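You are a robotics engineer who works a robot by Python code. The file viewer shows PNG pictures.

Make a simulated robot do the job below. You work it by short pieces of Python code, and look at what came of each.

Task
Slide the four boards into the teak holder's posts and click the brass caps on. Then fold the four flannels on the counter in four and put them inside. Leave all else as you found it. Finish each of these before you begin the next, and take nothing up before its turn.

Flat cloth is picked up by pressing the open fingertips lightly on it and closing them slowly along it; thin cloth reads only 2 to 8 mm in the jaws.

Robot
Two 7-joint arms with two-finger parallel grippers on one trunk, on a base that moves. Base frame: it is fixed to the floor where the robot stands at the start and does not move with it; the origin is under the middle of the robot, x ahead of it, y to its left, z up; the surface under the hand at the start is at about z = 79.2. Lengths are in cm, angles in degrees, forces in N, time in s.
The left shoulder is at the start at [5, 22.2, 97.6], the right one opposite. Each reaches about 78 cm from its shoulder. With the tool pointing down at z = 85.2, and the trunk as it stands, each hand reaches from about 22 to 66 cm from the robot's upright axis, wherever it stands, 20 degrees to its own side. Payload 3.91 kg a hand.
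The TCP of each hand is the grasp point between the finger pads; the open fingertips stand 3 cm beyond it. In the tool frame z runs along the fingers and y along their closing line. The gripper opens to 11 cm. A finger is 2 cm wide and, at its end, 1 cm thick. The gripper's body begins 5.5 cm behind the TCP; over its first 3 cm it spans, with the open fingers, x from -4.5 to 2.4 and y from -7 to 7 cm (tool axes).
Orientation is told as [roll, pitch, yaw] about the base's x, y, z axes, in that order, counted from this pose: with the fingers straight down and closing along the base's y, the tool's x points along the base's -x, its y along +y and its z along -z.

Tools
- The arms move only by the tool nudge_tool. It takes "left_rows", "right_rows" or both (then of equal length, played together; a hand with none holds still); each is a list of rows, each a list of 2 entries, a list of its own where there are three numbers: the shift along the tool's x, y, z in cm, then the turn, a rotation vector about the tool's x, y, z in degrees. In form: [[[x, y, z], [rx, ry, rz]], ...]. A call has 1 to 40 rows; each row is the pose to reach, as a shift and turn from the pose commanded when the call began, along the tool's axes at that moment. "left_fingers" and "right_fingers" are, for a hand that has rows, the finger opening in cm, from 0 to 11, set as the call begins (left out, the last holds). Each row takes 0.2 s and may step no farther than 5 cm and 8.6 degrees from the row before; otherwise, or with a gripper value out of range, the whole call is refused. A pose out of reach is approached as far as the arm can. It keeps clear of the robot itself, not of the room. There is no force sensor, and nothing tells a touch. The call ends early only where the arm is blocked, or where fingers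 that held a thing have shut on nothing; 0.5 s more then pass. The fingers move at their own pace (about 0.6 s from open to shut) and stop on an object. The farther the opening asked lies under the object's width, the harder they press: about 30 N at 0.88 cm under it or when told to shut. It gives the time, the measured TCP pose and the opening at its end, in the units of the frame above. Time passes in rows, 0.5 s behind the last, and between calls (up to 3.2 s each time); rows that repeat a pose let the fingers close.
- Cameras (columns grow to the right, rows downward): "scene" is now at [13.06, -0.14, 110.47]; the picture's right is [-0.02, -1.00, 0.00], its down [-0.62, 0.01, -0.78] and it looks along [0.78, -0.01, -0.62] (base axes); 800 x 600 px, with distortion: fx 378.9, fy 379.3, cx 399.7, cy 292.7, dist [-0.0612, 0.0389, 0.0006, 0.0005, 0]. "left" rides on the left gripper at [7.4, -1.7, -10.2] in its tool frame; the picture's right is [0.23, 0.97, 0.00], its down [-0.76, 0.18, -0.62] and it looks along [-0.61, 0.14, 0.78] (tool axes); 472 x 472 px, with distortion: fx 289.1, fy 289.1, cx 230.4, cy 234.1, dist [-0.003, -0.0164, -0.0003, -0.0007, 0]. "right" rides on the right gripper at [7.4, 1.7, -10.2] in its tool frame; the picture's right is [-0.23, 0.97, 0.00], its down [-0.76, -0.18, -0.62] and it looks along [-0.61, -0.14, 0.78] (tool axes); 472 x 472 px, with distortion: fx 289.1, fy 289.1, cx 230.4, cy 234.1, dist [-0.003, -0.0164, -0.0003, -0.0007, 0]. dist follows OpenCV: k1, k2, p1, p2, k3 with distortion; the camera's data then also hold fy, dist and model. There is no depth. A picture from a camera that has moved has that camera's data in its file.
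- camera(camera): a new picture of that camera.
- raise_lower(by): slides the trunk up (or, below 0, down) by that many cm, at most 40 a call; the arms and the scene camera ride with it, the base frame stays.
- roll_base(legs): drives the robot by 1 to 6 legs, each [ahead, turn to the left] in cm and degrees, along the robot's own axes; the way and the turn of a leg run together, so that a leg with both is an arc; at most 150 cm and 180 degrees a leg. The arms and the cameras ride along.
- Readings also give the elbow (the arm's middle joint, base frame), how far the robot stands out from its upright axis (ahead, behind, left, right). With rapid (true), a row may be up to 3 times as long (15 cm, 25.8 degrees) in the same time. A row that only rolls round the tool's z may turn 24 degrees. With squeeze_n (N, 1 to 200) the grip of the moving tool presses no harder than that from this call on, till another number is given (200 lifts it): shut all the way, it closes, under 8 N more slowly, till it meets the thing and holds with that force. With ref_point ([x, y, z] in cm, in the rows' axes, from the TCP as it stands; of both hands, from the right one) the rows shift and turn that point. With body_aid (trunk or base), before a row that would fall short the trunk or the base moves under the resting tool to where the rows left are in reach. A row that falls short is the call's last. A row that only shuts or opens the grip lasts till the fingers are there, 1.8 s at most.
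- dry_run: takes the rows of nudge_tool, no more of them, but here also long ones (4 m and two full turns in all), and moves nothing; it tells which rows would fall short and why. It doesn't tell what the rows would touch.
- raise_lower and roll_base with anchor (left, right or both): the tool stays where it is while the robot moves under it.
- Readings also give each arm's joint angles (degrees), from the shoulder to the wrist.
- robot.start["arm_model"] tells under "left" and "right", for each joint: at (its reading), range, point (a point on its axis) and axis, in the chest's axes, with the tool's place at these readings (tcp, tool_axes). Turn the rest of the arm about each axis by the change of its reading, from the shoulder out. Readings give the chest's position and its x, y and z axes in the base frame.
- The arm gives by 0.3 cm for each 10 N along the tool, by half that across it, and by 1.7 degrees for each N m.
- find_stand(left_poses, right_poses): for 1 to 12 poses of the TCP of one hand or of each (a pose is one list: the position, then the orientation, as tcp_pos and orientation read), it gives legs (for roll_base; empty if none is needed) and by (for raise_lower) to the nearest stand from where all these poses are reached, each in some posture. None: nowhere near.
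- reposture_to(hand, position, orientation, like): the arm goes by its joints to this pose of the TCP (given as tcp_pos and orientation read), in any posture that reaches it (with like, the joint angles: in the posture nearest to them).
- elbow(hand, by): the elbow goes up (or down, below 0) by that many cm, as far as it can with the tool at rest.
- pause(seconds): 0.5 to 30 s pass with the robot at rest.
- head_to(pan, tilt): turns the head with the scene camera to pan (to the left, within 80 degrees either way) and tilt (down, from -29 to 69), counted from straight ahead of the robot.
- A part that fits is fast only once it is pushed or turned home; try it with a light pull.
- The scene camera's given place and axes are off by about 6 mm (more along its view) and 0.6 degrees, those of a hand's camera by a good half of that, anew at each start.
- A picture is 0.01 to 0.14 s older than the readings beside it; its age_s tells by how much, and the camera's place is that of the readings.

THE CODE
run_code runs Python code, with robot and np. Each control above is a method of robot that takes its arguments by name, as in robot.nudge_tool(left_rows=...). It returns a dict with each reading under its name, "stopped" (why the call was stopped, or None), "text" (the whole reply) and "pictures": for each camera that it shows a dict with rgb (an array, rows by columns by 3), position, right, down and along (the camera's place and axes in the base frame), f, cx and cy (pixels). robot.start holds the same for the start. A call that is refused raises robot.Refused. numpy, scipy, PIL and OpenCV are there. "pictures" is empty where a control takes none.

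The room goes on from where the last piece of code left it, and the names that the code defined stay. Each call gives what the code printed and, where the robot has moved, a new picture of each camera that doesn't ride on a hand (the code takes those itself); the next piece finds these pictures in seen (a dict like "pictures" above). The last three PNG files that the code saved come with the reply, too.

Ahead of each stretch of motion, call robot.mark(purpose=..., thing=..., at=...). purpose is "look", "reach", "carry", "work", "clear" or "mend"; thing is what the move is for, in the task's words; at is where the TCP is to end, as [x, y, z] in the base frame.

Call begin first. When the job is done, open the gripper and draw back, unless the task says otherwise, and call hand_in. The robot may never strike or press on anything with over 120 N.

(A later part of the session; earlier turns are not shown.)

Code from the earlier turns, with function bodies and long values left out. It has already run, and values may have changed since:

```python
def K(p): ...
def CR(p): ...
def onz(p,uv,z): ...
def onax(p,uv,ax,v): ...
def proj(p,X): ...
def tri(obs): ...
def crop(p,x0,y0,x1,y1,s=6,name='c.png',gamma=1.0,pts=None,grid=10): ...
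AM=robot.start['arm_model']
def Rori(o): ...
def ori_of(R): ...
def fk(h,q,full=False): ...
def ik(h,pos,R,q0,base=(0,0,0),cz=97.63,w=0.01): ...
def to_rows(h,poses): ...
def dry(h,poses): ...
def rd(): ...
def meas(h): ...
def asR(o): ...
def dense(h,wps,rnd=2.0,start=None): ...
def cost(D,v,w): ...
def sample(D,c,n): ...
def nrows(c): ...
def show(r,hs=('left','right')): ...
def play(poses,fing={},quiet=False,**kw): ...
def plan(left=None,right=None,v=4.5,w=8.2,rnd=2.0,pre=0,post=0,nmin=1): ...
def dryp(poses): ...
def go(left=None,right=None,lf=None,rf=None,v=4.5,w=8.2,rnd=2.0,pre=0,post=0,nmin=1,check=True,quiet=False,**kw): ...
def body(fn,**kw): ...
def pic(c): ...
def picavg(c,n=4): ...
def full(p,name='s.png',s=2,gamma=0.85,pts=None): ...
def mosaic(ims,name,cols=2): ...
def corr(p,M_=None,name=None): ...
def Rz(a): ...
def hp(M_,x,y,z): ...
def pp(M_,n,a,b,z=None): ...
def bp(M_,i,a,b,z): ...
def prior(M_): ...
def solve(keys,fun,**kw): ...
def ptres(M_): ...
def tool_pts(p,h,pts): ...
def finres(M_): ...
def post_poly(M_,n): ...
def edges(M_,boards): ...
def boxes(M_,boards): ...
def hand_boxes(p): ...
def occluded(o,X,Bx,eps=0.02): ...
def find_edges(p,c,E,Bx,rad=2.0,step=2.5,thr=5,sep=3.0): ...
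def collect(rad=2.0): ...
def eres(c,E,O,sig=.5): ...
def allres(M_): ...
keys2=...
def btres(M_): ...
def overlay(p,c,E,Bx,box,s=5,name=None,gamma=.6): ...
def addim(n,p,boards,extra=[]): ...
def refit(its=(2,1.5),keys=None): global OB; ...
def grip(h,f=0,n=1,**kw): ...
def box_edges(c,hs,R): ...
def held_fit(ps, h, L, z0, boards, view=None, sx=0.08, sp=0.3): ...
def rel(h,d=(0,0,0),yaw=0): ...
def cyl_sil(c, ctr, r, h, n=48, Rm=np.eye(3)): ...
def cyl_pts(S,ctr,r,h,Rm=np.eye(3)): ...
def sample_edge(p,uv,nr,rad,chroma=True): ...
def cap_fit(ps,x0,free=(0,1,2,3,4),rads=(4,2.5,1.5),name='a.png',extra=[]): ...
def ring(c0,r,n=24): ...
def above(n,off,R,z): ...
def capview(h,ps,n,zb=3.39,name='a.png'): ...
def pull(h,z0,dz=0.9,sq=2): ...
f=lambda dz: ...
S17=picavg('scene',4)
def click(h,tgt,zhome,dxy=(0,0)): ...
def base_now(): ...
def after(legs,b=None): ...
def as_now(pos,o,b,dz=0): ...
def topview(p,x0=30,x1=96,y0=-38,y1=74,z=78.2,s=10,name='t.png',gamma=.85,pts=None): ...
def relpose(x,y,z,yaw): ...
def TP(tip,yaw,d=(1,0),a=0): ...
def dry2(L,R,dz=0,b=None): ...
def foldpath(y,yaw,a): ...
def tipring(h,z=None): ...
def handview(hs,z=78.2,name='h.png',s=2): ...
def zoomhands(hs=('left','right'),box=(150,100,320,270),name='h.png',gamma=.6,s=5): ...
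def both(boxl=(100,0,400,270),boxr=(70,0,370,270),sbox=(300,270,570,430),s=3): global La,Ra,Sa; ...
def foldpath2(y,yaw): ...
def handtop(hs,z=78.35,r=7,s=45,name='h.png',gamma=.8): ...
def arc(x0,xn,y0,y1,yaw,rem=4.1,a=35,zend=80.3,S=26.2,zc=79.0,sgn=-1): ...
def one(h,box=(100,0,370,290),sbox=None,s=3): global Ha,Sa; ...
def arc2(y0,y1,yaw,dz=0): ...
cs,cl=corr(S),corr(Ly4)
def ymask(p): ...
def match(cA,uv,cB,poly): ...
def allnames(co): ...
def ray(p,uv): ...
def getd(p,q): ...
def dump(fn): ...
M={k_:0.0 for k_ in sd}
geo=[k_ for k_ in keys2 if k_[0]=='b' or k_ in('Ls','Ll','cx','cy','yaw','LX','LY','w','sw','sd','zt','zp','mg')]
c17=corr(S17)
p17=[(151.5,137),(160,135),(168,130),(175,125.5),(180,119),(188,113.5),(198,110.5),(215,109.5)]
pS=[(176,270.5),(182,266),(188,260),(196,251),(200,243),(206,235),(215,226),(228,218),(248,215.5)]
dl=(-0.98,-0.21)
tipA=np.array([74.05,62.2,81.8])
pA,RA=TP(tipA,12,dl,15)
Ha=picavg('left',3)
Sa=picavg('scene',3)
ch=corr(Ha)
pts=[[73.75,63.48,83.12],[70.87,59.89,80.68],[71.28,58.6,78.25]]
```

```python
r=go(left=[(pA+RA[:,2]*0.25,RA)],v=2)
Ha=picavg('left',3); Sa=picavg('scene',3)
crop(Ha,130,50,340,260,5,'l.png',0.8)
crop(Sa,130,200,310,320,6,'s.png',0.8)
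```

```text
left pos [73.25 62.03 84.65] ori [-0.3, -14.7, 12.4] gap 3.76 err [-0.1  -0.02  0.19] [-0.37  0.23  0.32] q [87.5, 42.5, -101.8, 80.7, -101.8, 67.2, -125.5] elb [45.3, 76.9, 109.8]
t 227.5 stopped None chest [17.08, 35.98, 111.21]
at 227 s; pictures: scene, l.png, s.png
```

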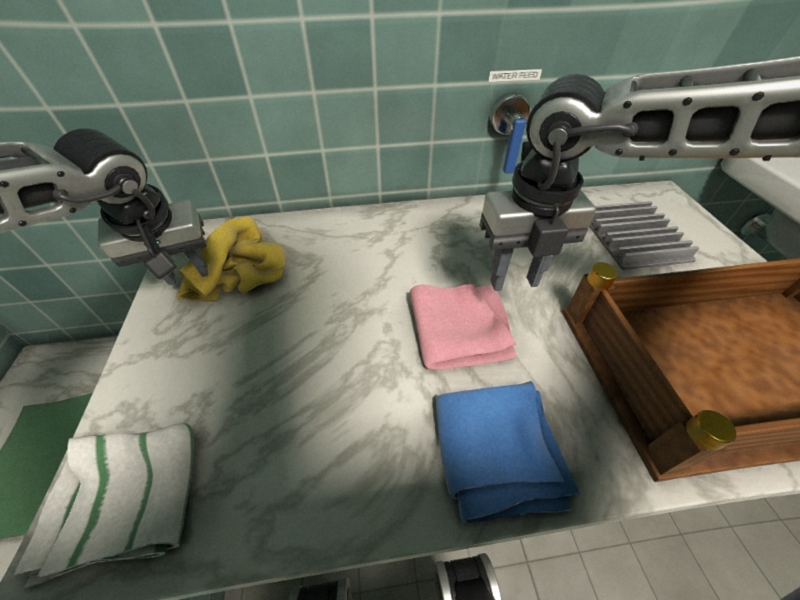

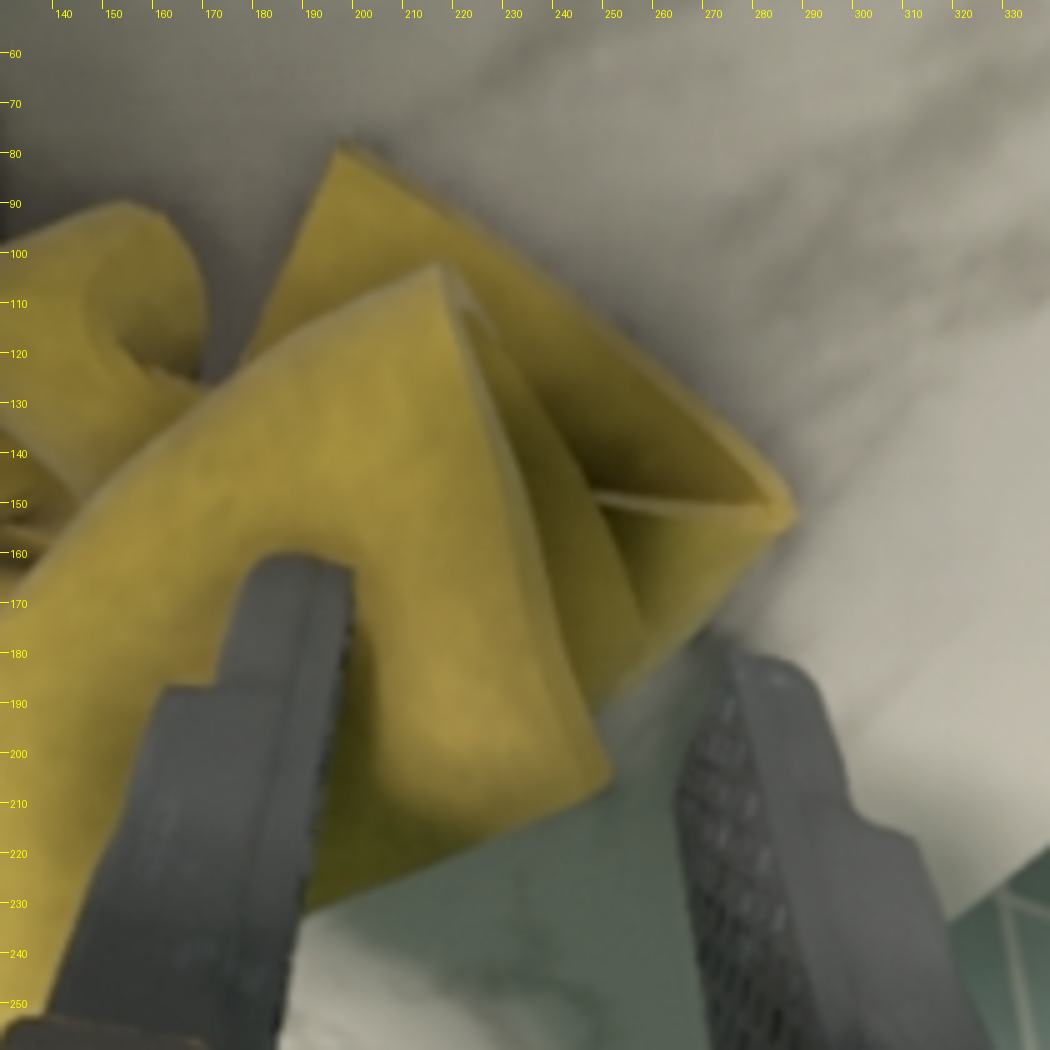

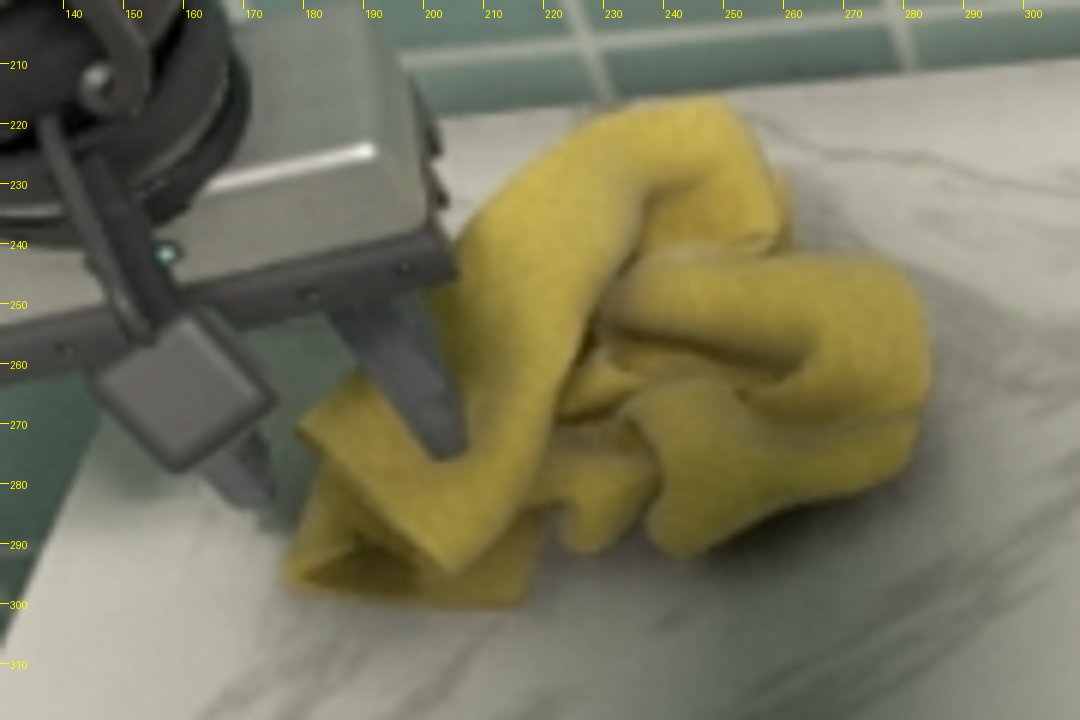

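```python
r=grip('left',0,squeeze_n=20)
Ha=picavg('left',3); Sa=picavg('scene',3)
crop(Ha,130,50,340,260,5,'l.png',0.8)
for p_ in ([76,50,112],[78,38,114],[74,42,116]):
    print(p_,dry('left',[TP(p_,40,(-0.9,0.4),20)]))
print(AM['left'].keys() if hasattr(AM['left'],'keys') else '')
```

```text
left pos [73.23 62.02 84.65] ori [-0.3, -14.7, 12.4] gap 0.29 err [-0.12 -0.03  0.19] [-0.37  0.23  0.32] q [87.5, 42.5, -101.8, 80.7, -101.8, 67.2, -125.5] elb [45.3, 76.9, 109.8]
t 228.8 stopped None chest [17.07, 35.98, 111.21]
[76, 50, 112] every row is in reach
[78, 38, 114] every row is in reach
[74, 42, 116] every row is in reach
dict_keys(['at', 'range', 'point', 'axis', 'slides', 'tcp', 'tool_axes'])
at 229 s; pictures: scene, l.png
```

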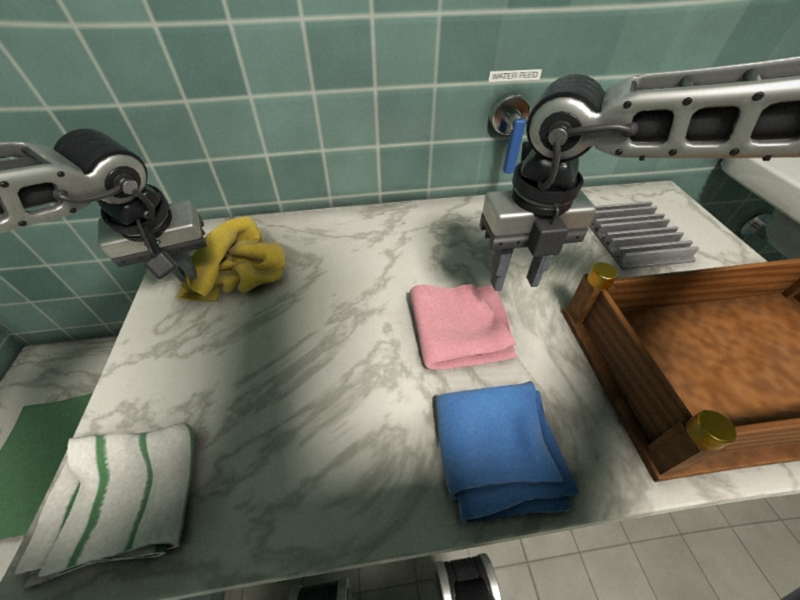

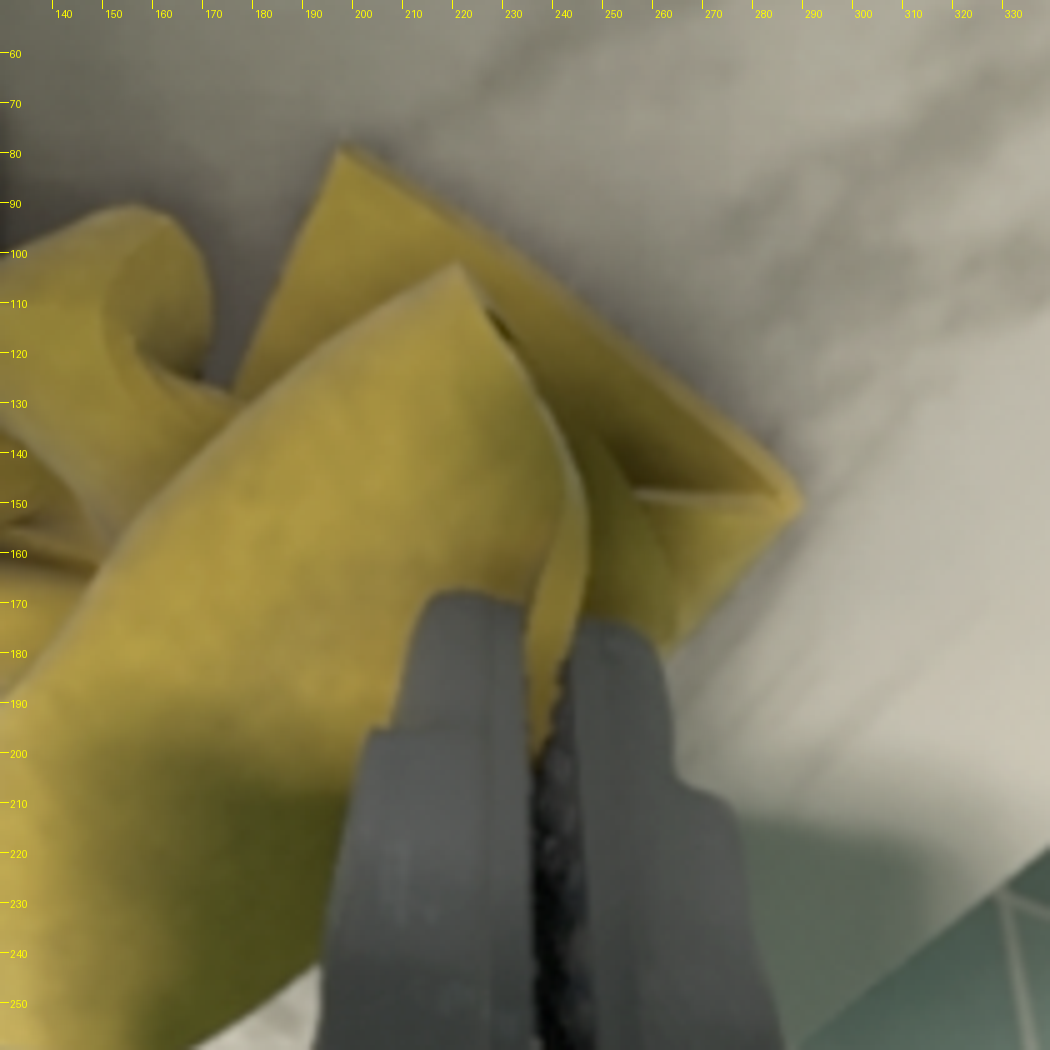

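```python
robot.mark(purpose='work',thing='yellow flannel',at=[75,39,115])
r=go(left=[TP([75,60,94],18,(-0.95,0.1),15),TP([76,50,107],28,(-0.9,0.4),18),TP([76,38.5,112],35,(-0.85,0.5),20)],v=3.5,rnd=4)
Ha=picavg('left',3); Sa=picavg('scene',3)
full(Ha,'l.png'); crop(Sa,200,0,500,340,3,'s.png',0.8)
```

```text
left pos [ 75.12  39.21 115.13] ori [-18.7, -8.1, 36.6] gap 0.27 err [0.   0.19 0.31] [-0.34 -0.17  0.23] q [112.4, 8.8, -85.2, 52.1, -82.3, 90.1, -99.2] elb [49.5, 60.8, 122.8]
t 232.0 stopped None chest [17.08, 35.97, 111.31]
at 232 s; pictures: scene, l.png, s.png
```

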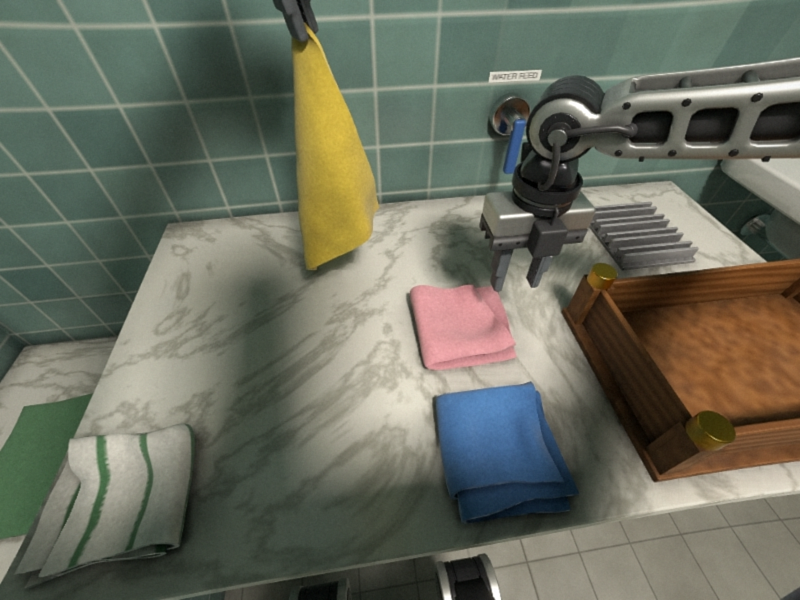

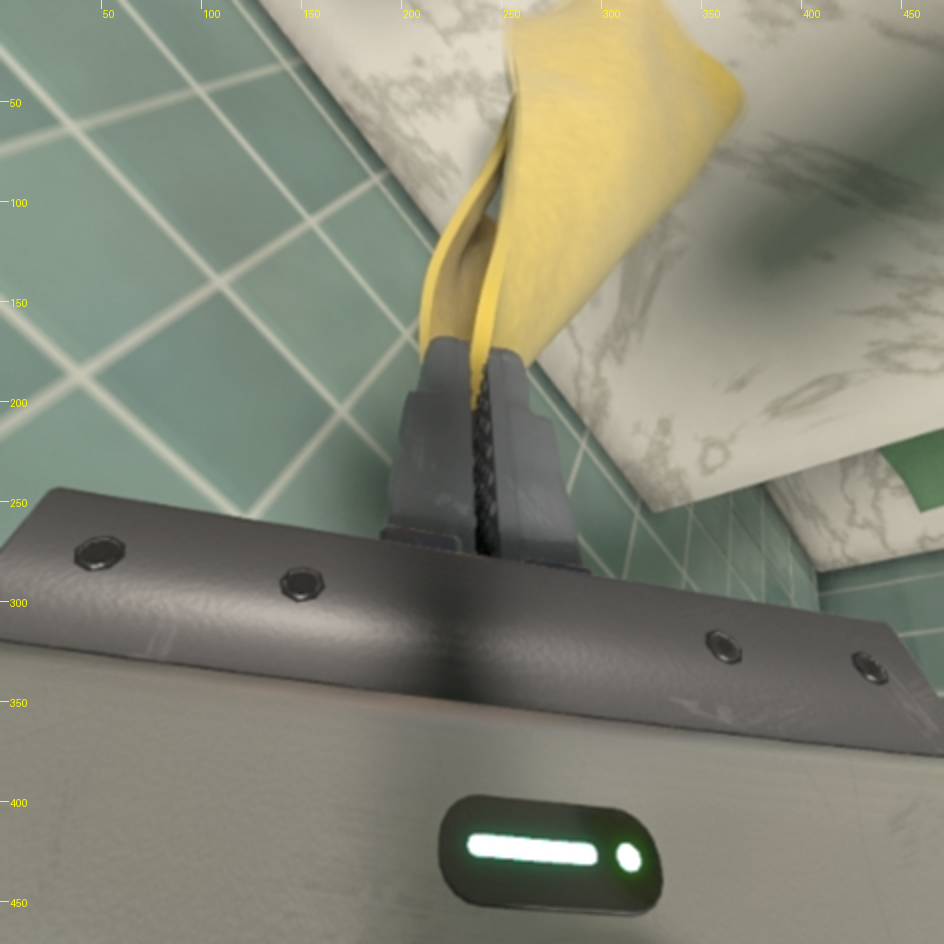

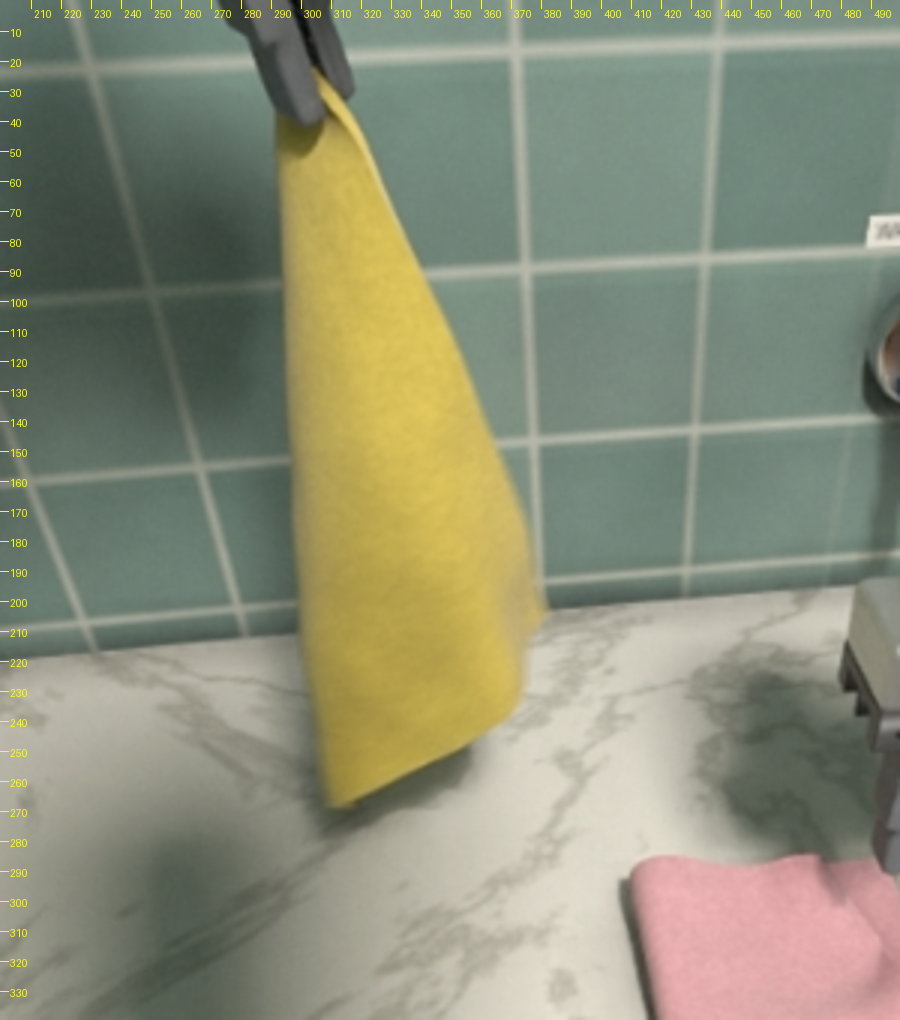

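```python
Ha=picavg('left',5); Sa=picavg('scene',5); Rr=pic('right')
crop(Ha,170,0,400,220,4,'l.png',1.0); crop(Sa,280,100,400,290,6,'s.png',0.9)
full(Rr,'r.png',1)
c_=corr(Sa)
for uv in [(381,204),(372,236),(311,268)]:
    print(uv,[np.round(onax(c_,uv,0,x_),1) for x_ in (70,74,78,82)])
```

```text
(381, 204) [array([70. , 32. , 94.3]), array([74. , 31.6, 91.6]), array([78. , 31.3, 88.8]), array([82., 31., 86.])]
(372, 236) [array([70. , 33.4, 89.2]), array([74. , 33.2, 85.9]), array([78. , 33.1, 82.7]), array([82. , 32.9, 79.4])]
(311, 268) [array([70. , 42.7, 84.3]), array([74. , 43.4, 80.6]), array([78. , 44.1, 76.8]), array([82. , 44.8, 73.1])]
at 236 s; pictures: l.png, s.png, r.png
```

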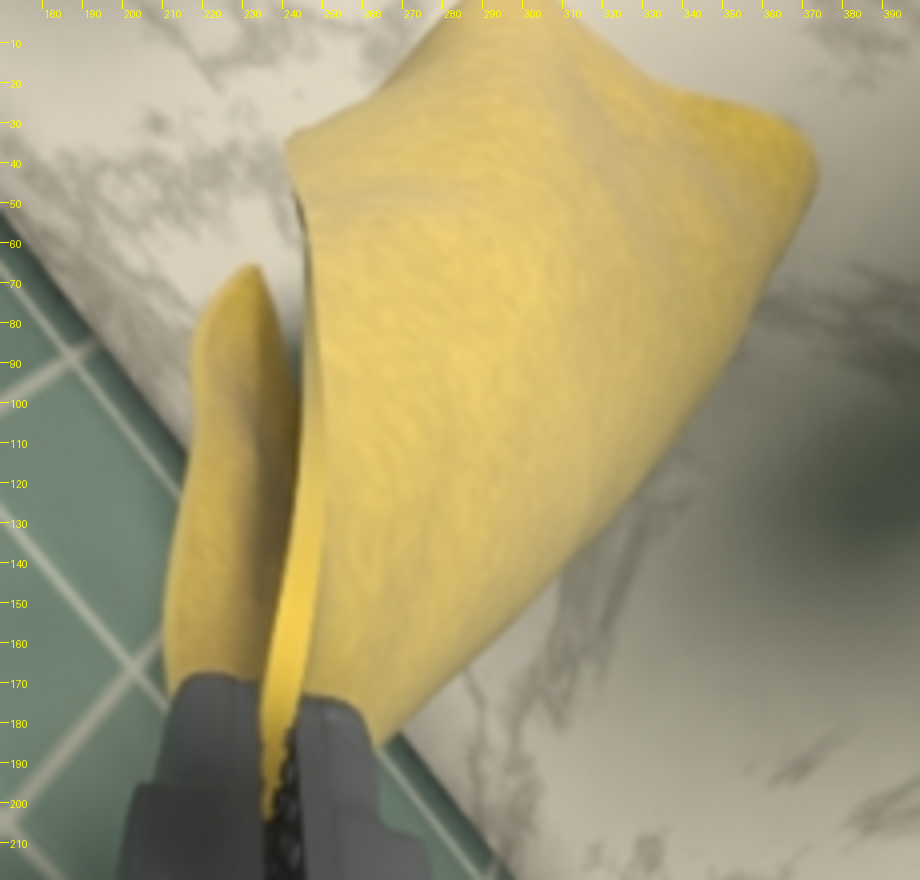

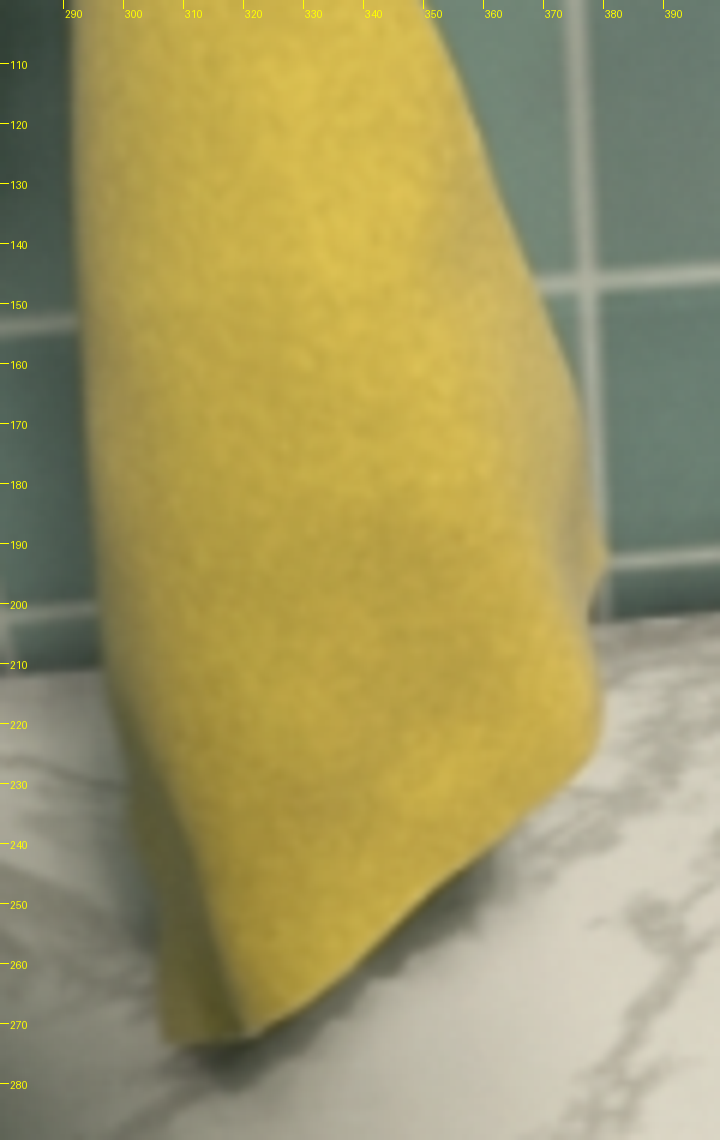

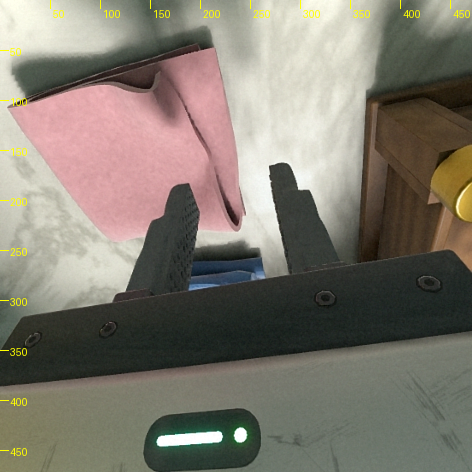

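```python
cs,cl=corr(Sa),corr(Ha)
print(tri([(cs,(380.5,192.5)),(cl,(241,34))]))
print('bottom',tri([(cs,(320,272)),(cl,(372,40))]))
sil=[(312,35),(322,55),(336,85),(351,105),(360,130),(370,150),(377,168),(378,185),(380.5,192.5),(377.5,201),(380,215),(379,225),(365,237),(350,250),(333,266),(320,272)]
def match(cA,uv,cB,poly,z0=78,z1=114):
    best=None
    poly=np.array(poly,float)
    pts=np.concatenate([np.linspace(poly[i],poly[i+1],40) for i in range(len(poly)-1)])
    out=[]
    for z in np.arange(z0,z1,0.05):
        X=np.array(onz(cA,uv,z)).ravel()[:3]
        q=np.array(proj(cB,X)).ravel()[:2]
        out.append((np.linalg.norm(pts-q,axis=1).min(),X))
    return [(round(out[i][0],1),np.round(out[i][1],1)) for i in range(1,len(out)-1) if out[i][0]<2.5 and out[i][0]<=min(o[0] for o in out[max(0,i-8):i+9])]
for uv in [(241,34),(243,50),(247,70),(248,100),(246,130),(262,23),(275,10),(283,0),(233,65),(218,85)]:
    print(uv,match(cl,uv,cs,sil), 'at z88',np.round(onz(cl,uv,88),1))
```

```text
(array([78.88, 31.27, 90.28]), [array([-0.2,  0. ]), array([-0.2, -0.3])])
bottom (array([69.63, 41.03, 83.65]), [array([ 3. , -0.1]), array([1.9, 3.6])])
(241, 34) [(np.float64(0.1), array([78.9, 31.3, 90.1])), (np.float64(0.1), array([78.7, 31.4, 90.9])), (np.float64(0.1), array([77.8, 31.7, 93.5])), (np.float64(0.0), array([76.7, 32. , 96.5]))] at z88 [79.7 31.  88. ]
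(243, 50) [(np.float64(0.1), array([83.3, 31.8, 80.4])), (np.float64(0.1), array([ 75.9,  33.3, 100.6]))] at z88 [80.5 32.4 88. ]
(247, 70) [(np.float64(0.1), array([ 74.6,  34.7, 105.3]))] at z88 [81.4 34.2 88. ]
(248, 100) [(np.float64(0.0), array([ 74.8,  36. , 107.3]))] at z88 [83.5 36.9 88. ]
(246, 130) [(np.float64(0.1), array([ 74.7,  37. , 110. ]))] at z88 [86.2 39.7 88. ]
(262, 23) [(np.float64(0.0), array([77.6, 31.6, 86.5])), (np.float64(0.5), array([76.5, 32. , 90.4])), (np.float64(0.1), array([ 73.8,  32.9, 100.4]))] at z88 [77.2 31.8 88. ]
(275, 10) [(np.float64(0.1), array([75.4, 31.8, 88.2])), (np.float64(0.4), array([74.6, 32.1, 91.7])), (np.float64(0.1), array([ 72.5,  33. , 101. ]))] at z88 [75.5 31.8 88. ]
(283, 0) [(np.float64(0.3), array([74. , 31.8, 89.7])), (np.float64(0.0), array([73.4, 32.1, 92.6])), (np.float64(0.1), array([ 71.7,  32.9, 101.1]))] at z88 [74.3 31.7 88. ]
(233, 65) [(np.float64(0.1), array([ 77. ,  33.6, 100.9]))] at z88 [82.5 32.7 88. ]
(218, 85) [(np.float64(0.1), array([ 78.8,  33.9, 101.3]))] at z88 [85.5 33.2 88. ]
at 236 s; pictures: none, as the robot has not moved
```

```python
def rot2(v,a):
    a=np.radians(a); return np.array([v[0]*np.cos(a)-v[1]*np.sin(a),v[0]*np.sin(a)+v[1]*np.cos(a)])
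Lt=np.array([66,46,114.0]); da=-58
Lp=TP(Lt,35+da,tuple(rot2((-0.85,0.5),da)),20)
Cx=Lt+np.r_[rot2((2.9,-7.2),da),-22.1]
dR=rot2((0.99,-0.14),da); yawR=np.degrees(np.arctan2(dR[1],dR[0]))
pC,RC=TP(Cx,yawR,tuple(dR),60)
print(Cx,yawR)
pre=(pC-RC[:,2]*9,RC)
Rw=[TP([62,21,91],-135,tuple(dR),20),pre]
Lw=[TP([71,43,114],35+da/2,tuple(rot2((-0.85,0.5),da/2)),20),Lp]
ps=plan(left=Lw,right=Rw,v=4.5,w=8.2,rnd=3)
print(type(ps),{k:len(v) for k,v in ps.items()})
print(dryp(ps))
print(dry('right',Rw+[(pC+RC[:,2]*2.5,RC)]))
print(AM['right']['range'])
q=np.array(rd()['right_joint angles'])
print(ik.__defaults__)
```

```text
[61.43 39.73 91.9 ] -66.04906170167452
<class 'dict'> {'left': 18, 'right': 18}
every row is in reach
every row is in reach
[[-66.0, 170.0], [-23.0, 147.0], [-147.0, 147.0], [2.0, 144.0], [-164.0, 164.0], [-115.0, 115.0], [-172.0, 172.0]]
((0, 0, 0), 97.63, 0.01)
at 239 s; pictures: scene
```

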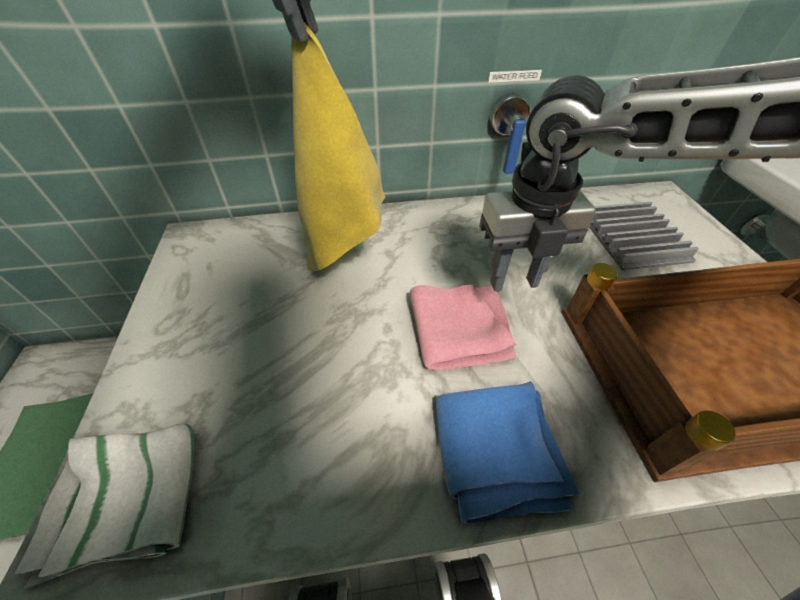

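```python
Ha=pic('left'); Sa=pic('scene')
print(Ha['rd']['t'])
crop(Ha,170,0,400,220,4,'l.png',1.0); crop(Sa,280,100,400,290,6,'s.png',0.9)
```

```text
232.0
at 242 s; pictures: l.png, s.png
```

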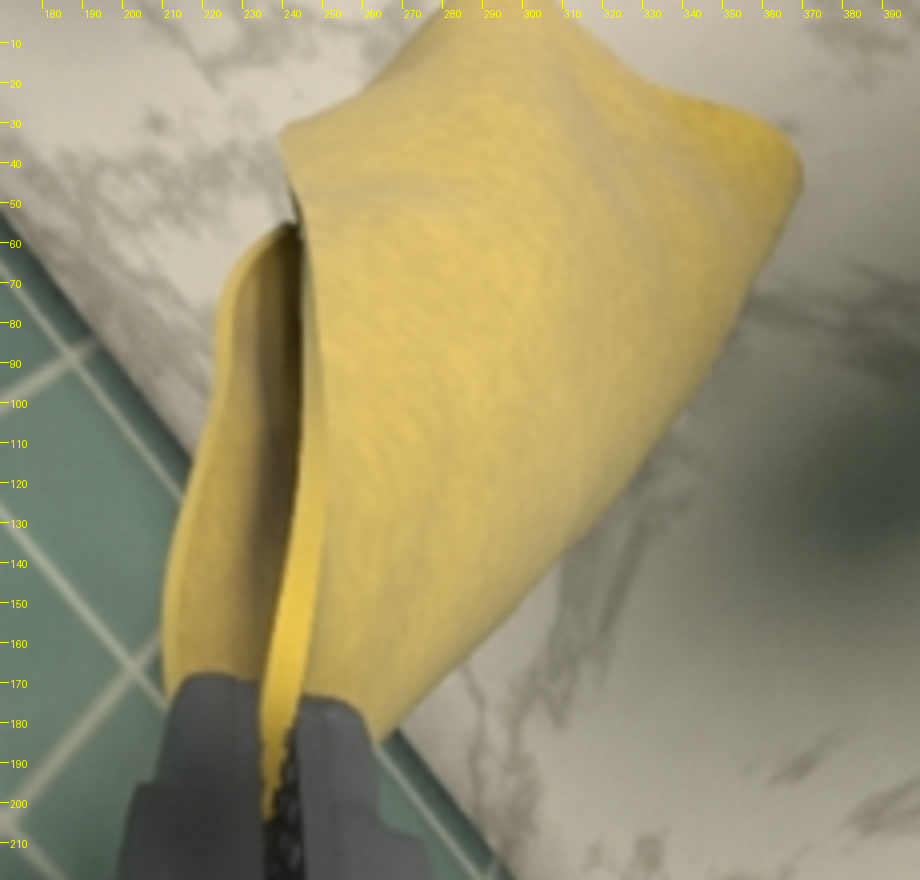

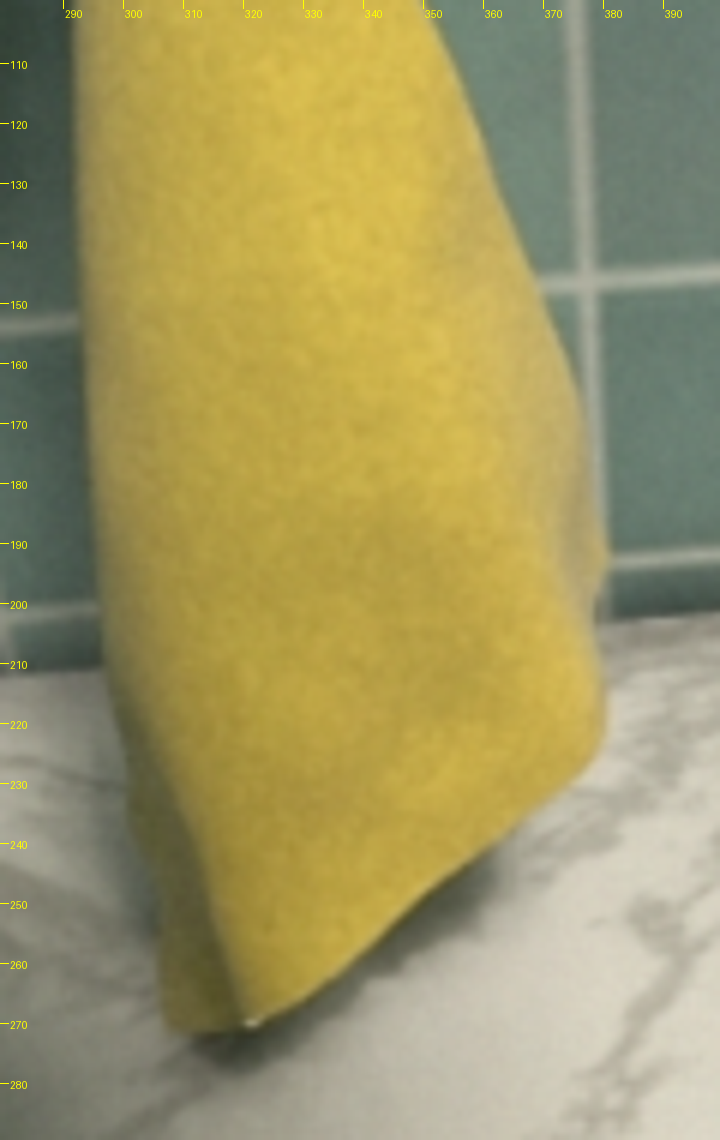

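```python
Lt=np.array([66,46,110.8])
Lp=TP(Lt,35+da,tuple(rot2((-0.85,0.5),da)),20)
Lp0=TP(Lt+[0,0,3],35+da,tuple(rot2((-0.85,0.5),da)),20)
Cx=Lt+np.r_[rot2((2.9,-7.2),da),-22.1]
pC,RC=TP(Cx,yawR,tuple(dR),60)
pre=(pC-RC[:,2]*8,RC)
Rw=[TP([62,21,90],-135,tuple(dR),20),pre]
Lw=[TP([71,43,114],35+da/2,tuple(rot2((-0.85,0.5),da/2)),20),Lp0,Lp]
robot.mark(purpose='reach',thing='second corner of the yellow flannel',at=list(np.round(pre[0],1)))
r=go(left=Lw,right=Rw,rf=3,v=4.5,w=8.2,rnd=2)
Ra=pic('right'); Sa=pic('scene'); La=pic('left')
full(Ra,'r.png'); full(La,'l.png'); crop(Sa,150,0,500,400,3,'s.png',0.8)
```

```text
left pos [ 65.97  47.13 113.87] ori [-18.6, -8.2, -21.4] gap 0.27 err [-0.    0.1   0.25] [-0.27  0.07  0.24] q [106.0, 31.3, -75.3, 76.6, -68.2, 99.1, -149.8] elb [47.3, 72.0, 119.1]
right pos [65.13 31.03 94.37] ori [-0.4, 60.2, -66.2] gap 2.99 err [-0.17  0.01  0.17] [0.1  0.26 0.2 ] q [73.3, 30.6, -75.4, 69.3, -45.9, 79.2, -83.2] elb [47.7, 0.3, 104.2]
t 246.1 stopped None chest [17.07, 35.97, 111.33]
at 246 s; pictures: scene, r.png, l.png, s.png
```

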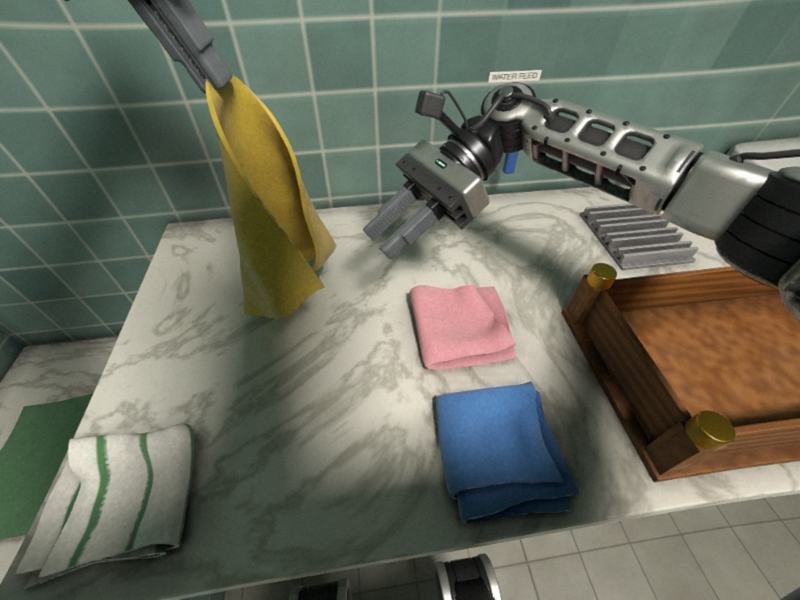

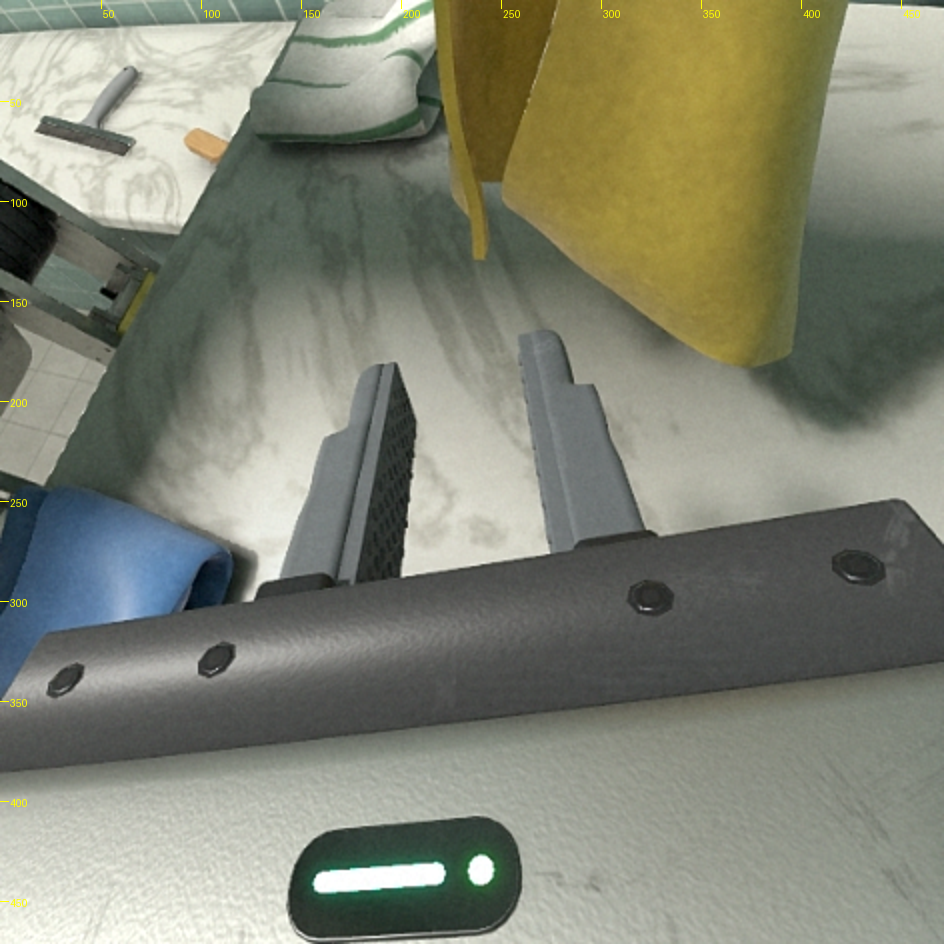

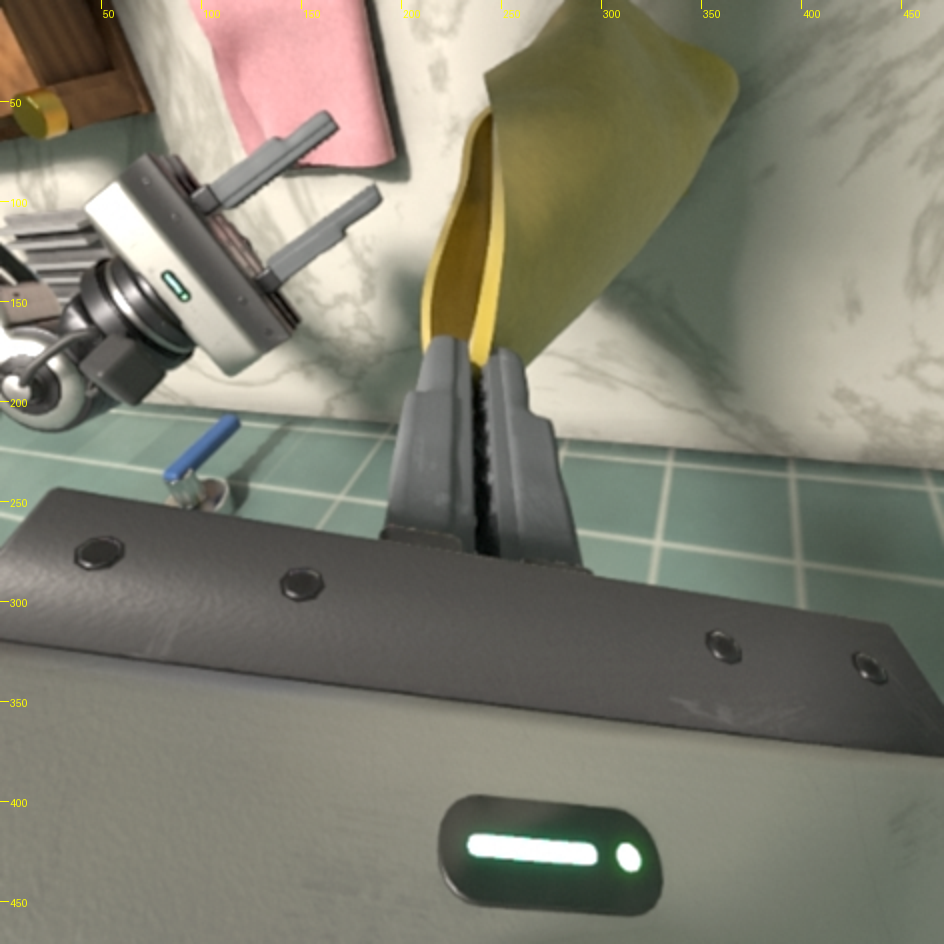

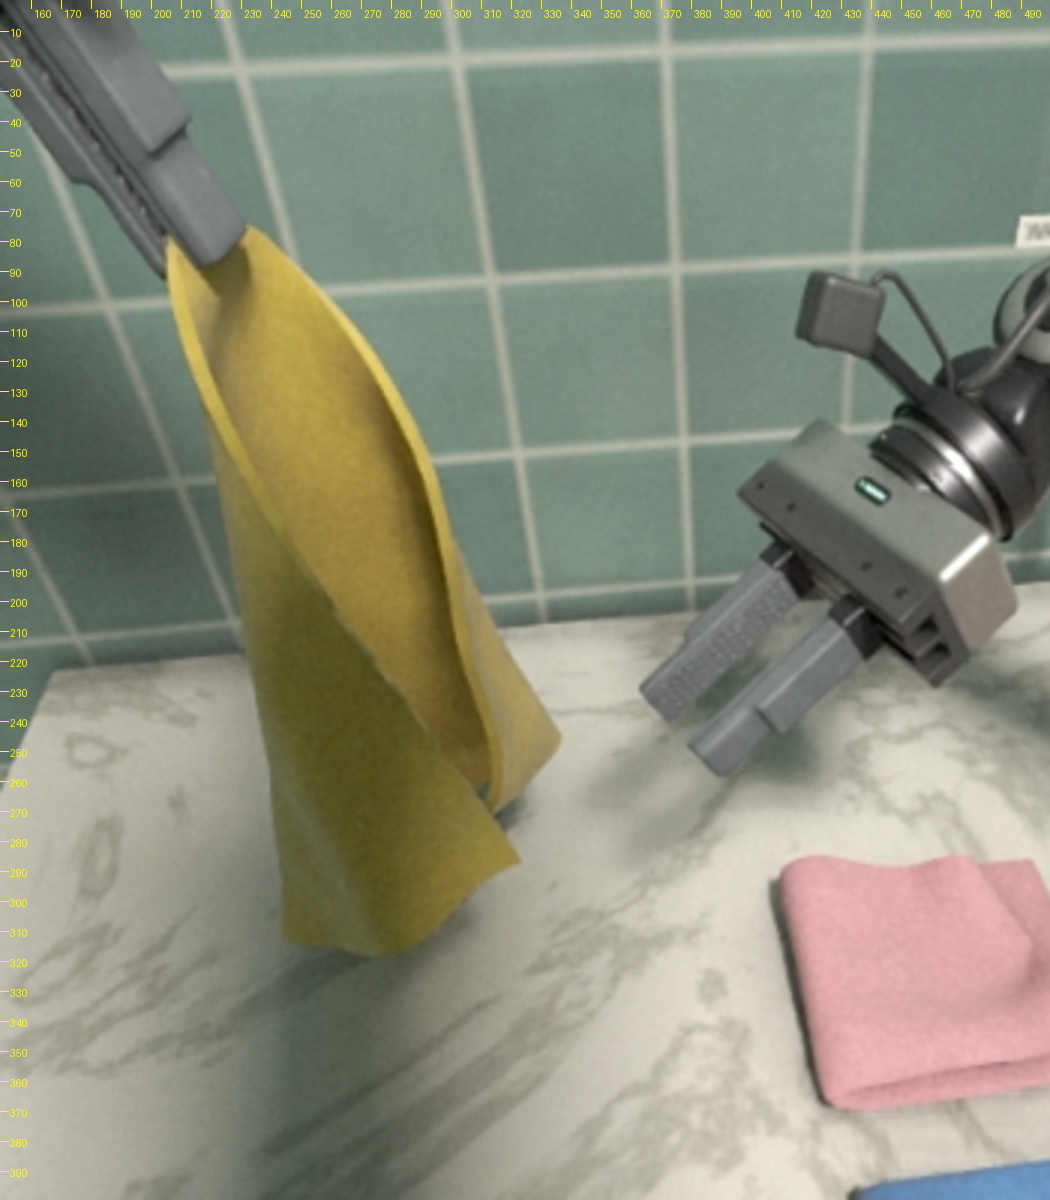

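```python
Ra=pic('right'); Sa=pic('scene'); La=pic('left')
crop(Ra,180,0,340,220,5,'r.png',0.9); crop(La,200,0,320,140,7,'l.png',0.9); crop(Sa,230,200,360,330,7,'s.png',0.8)
```

```text
at 248 s; pictures: r.png, l.png, s.png
```

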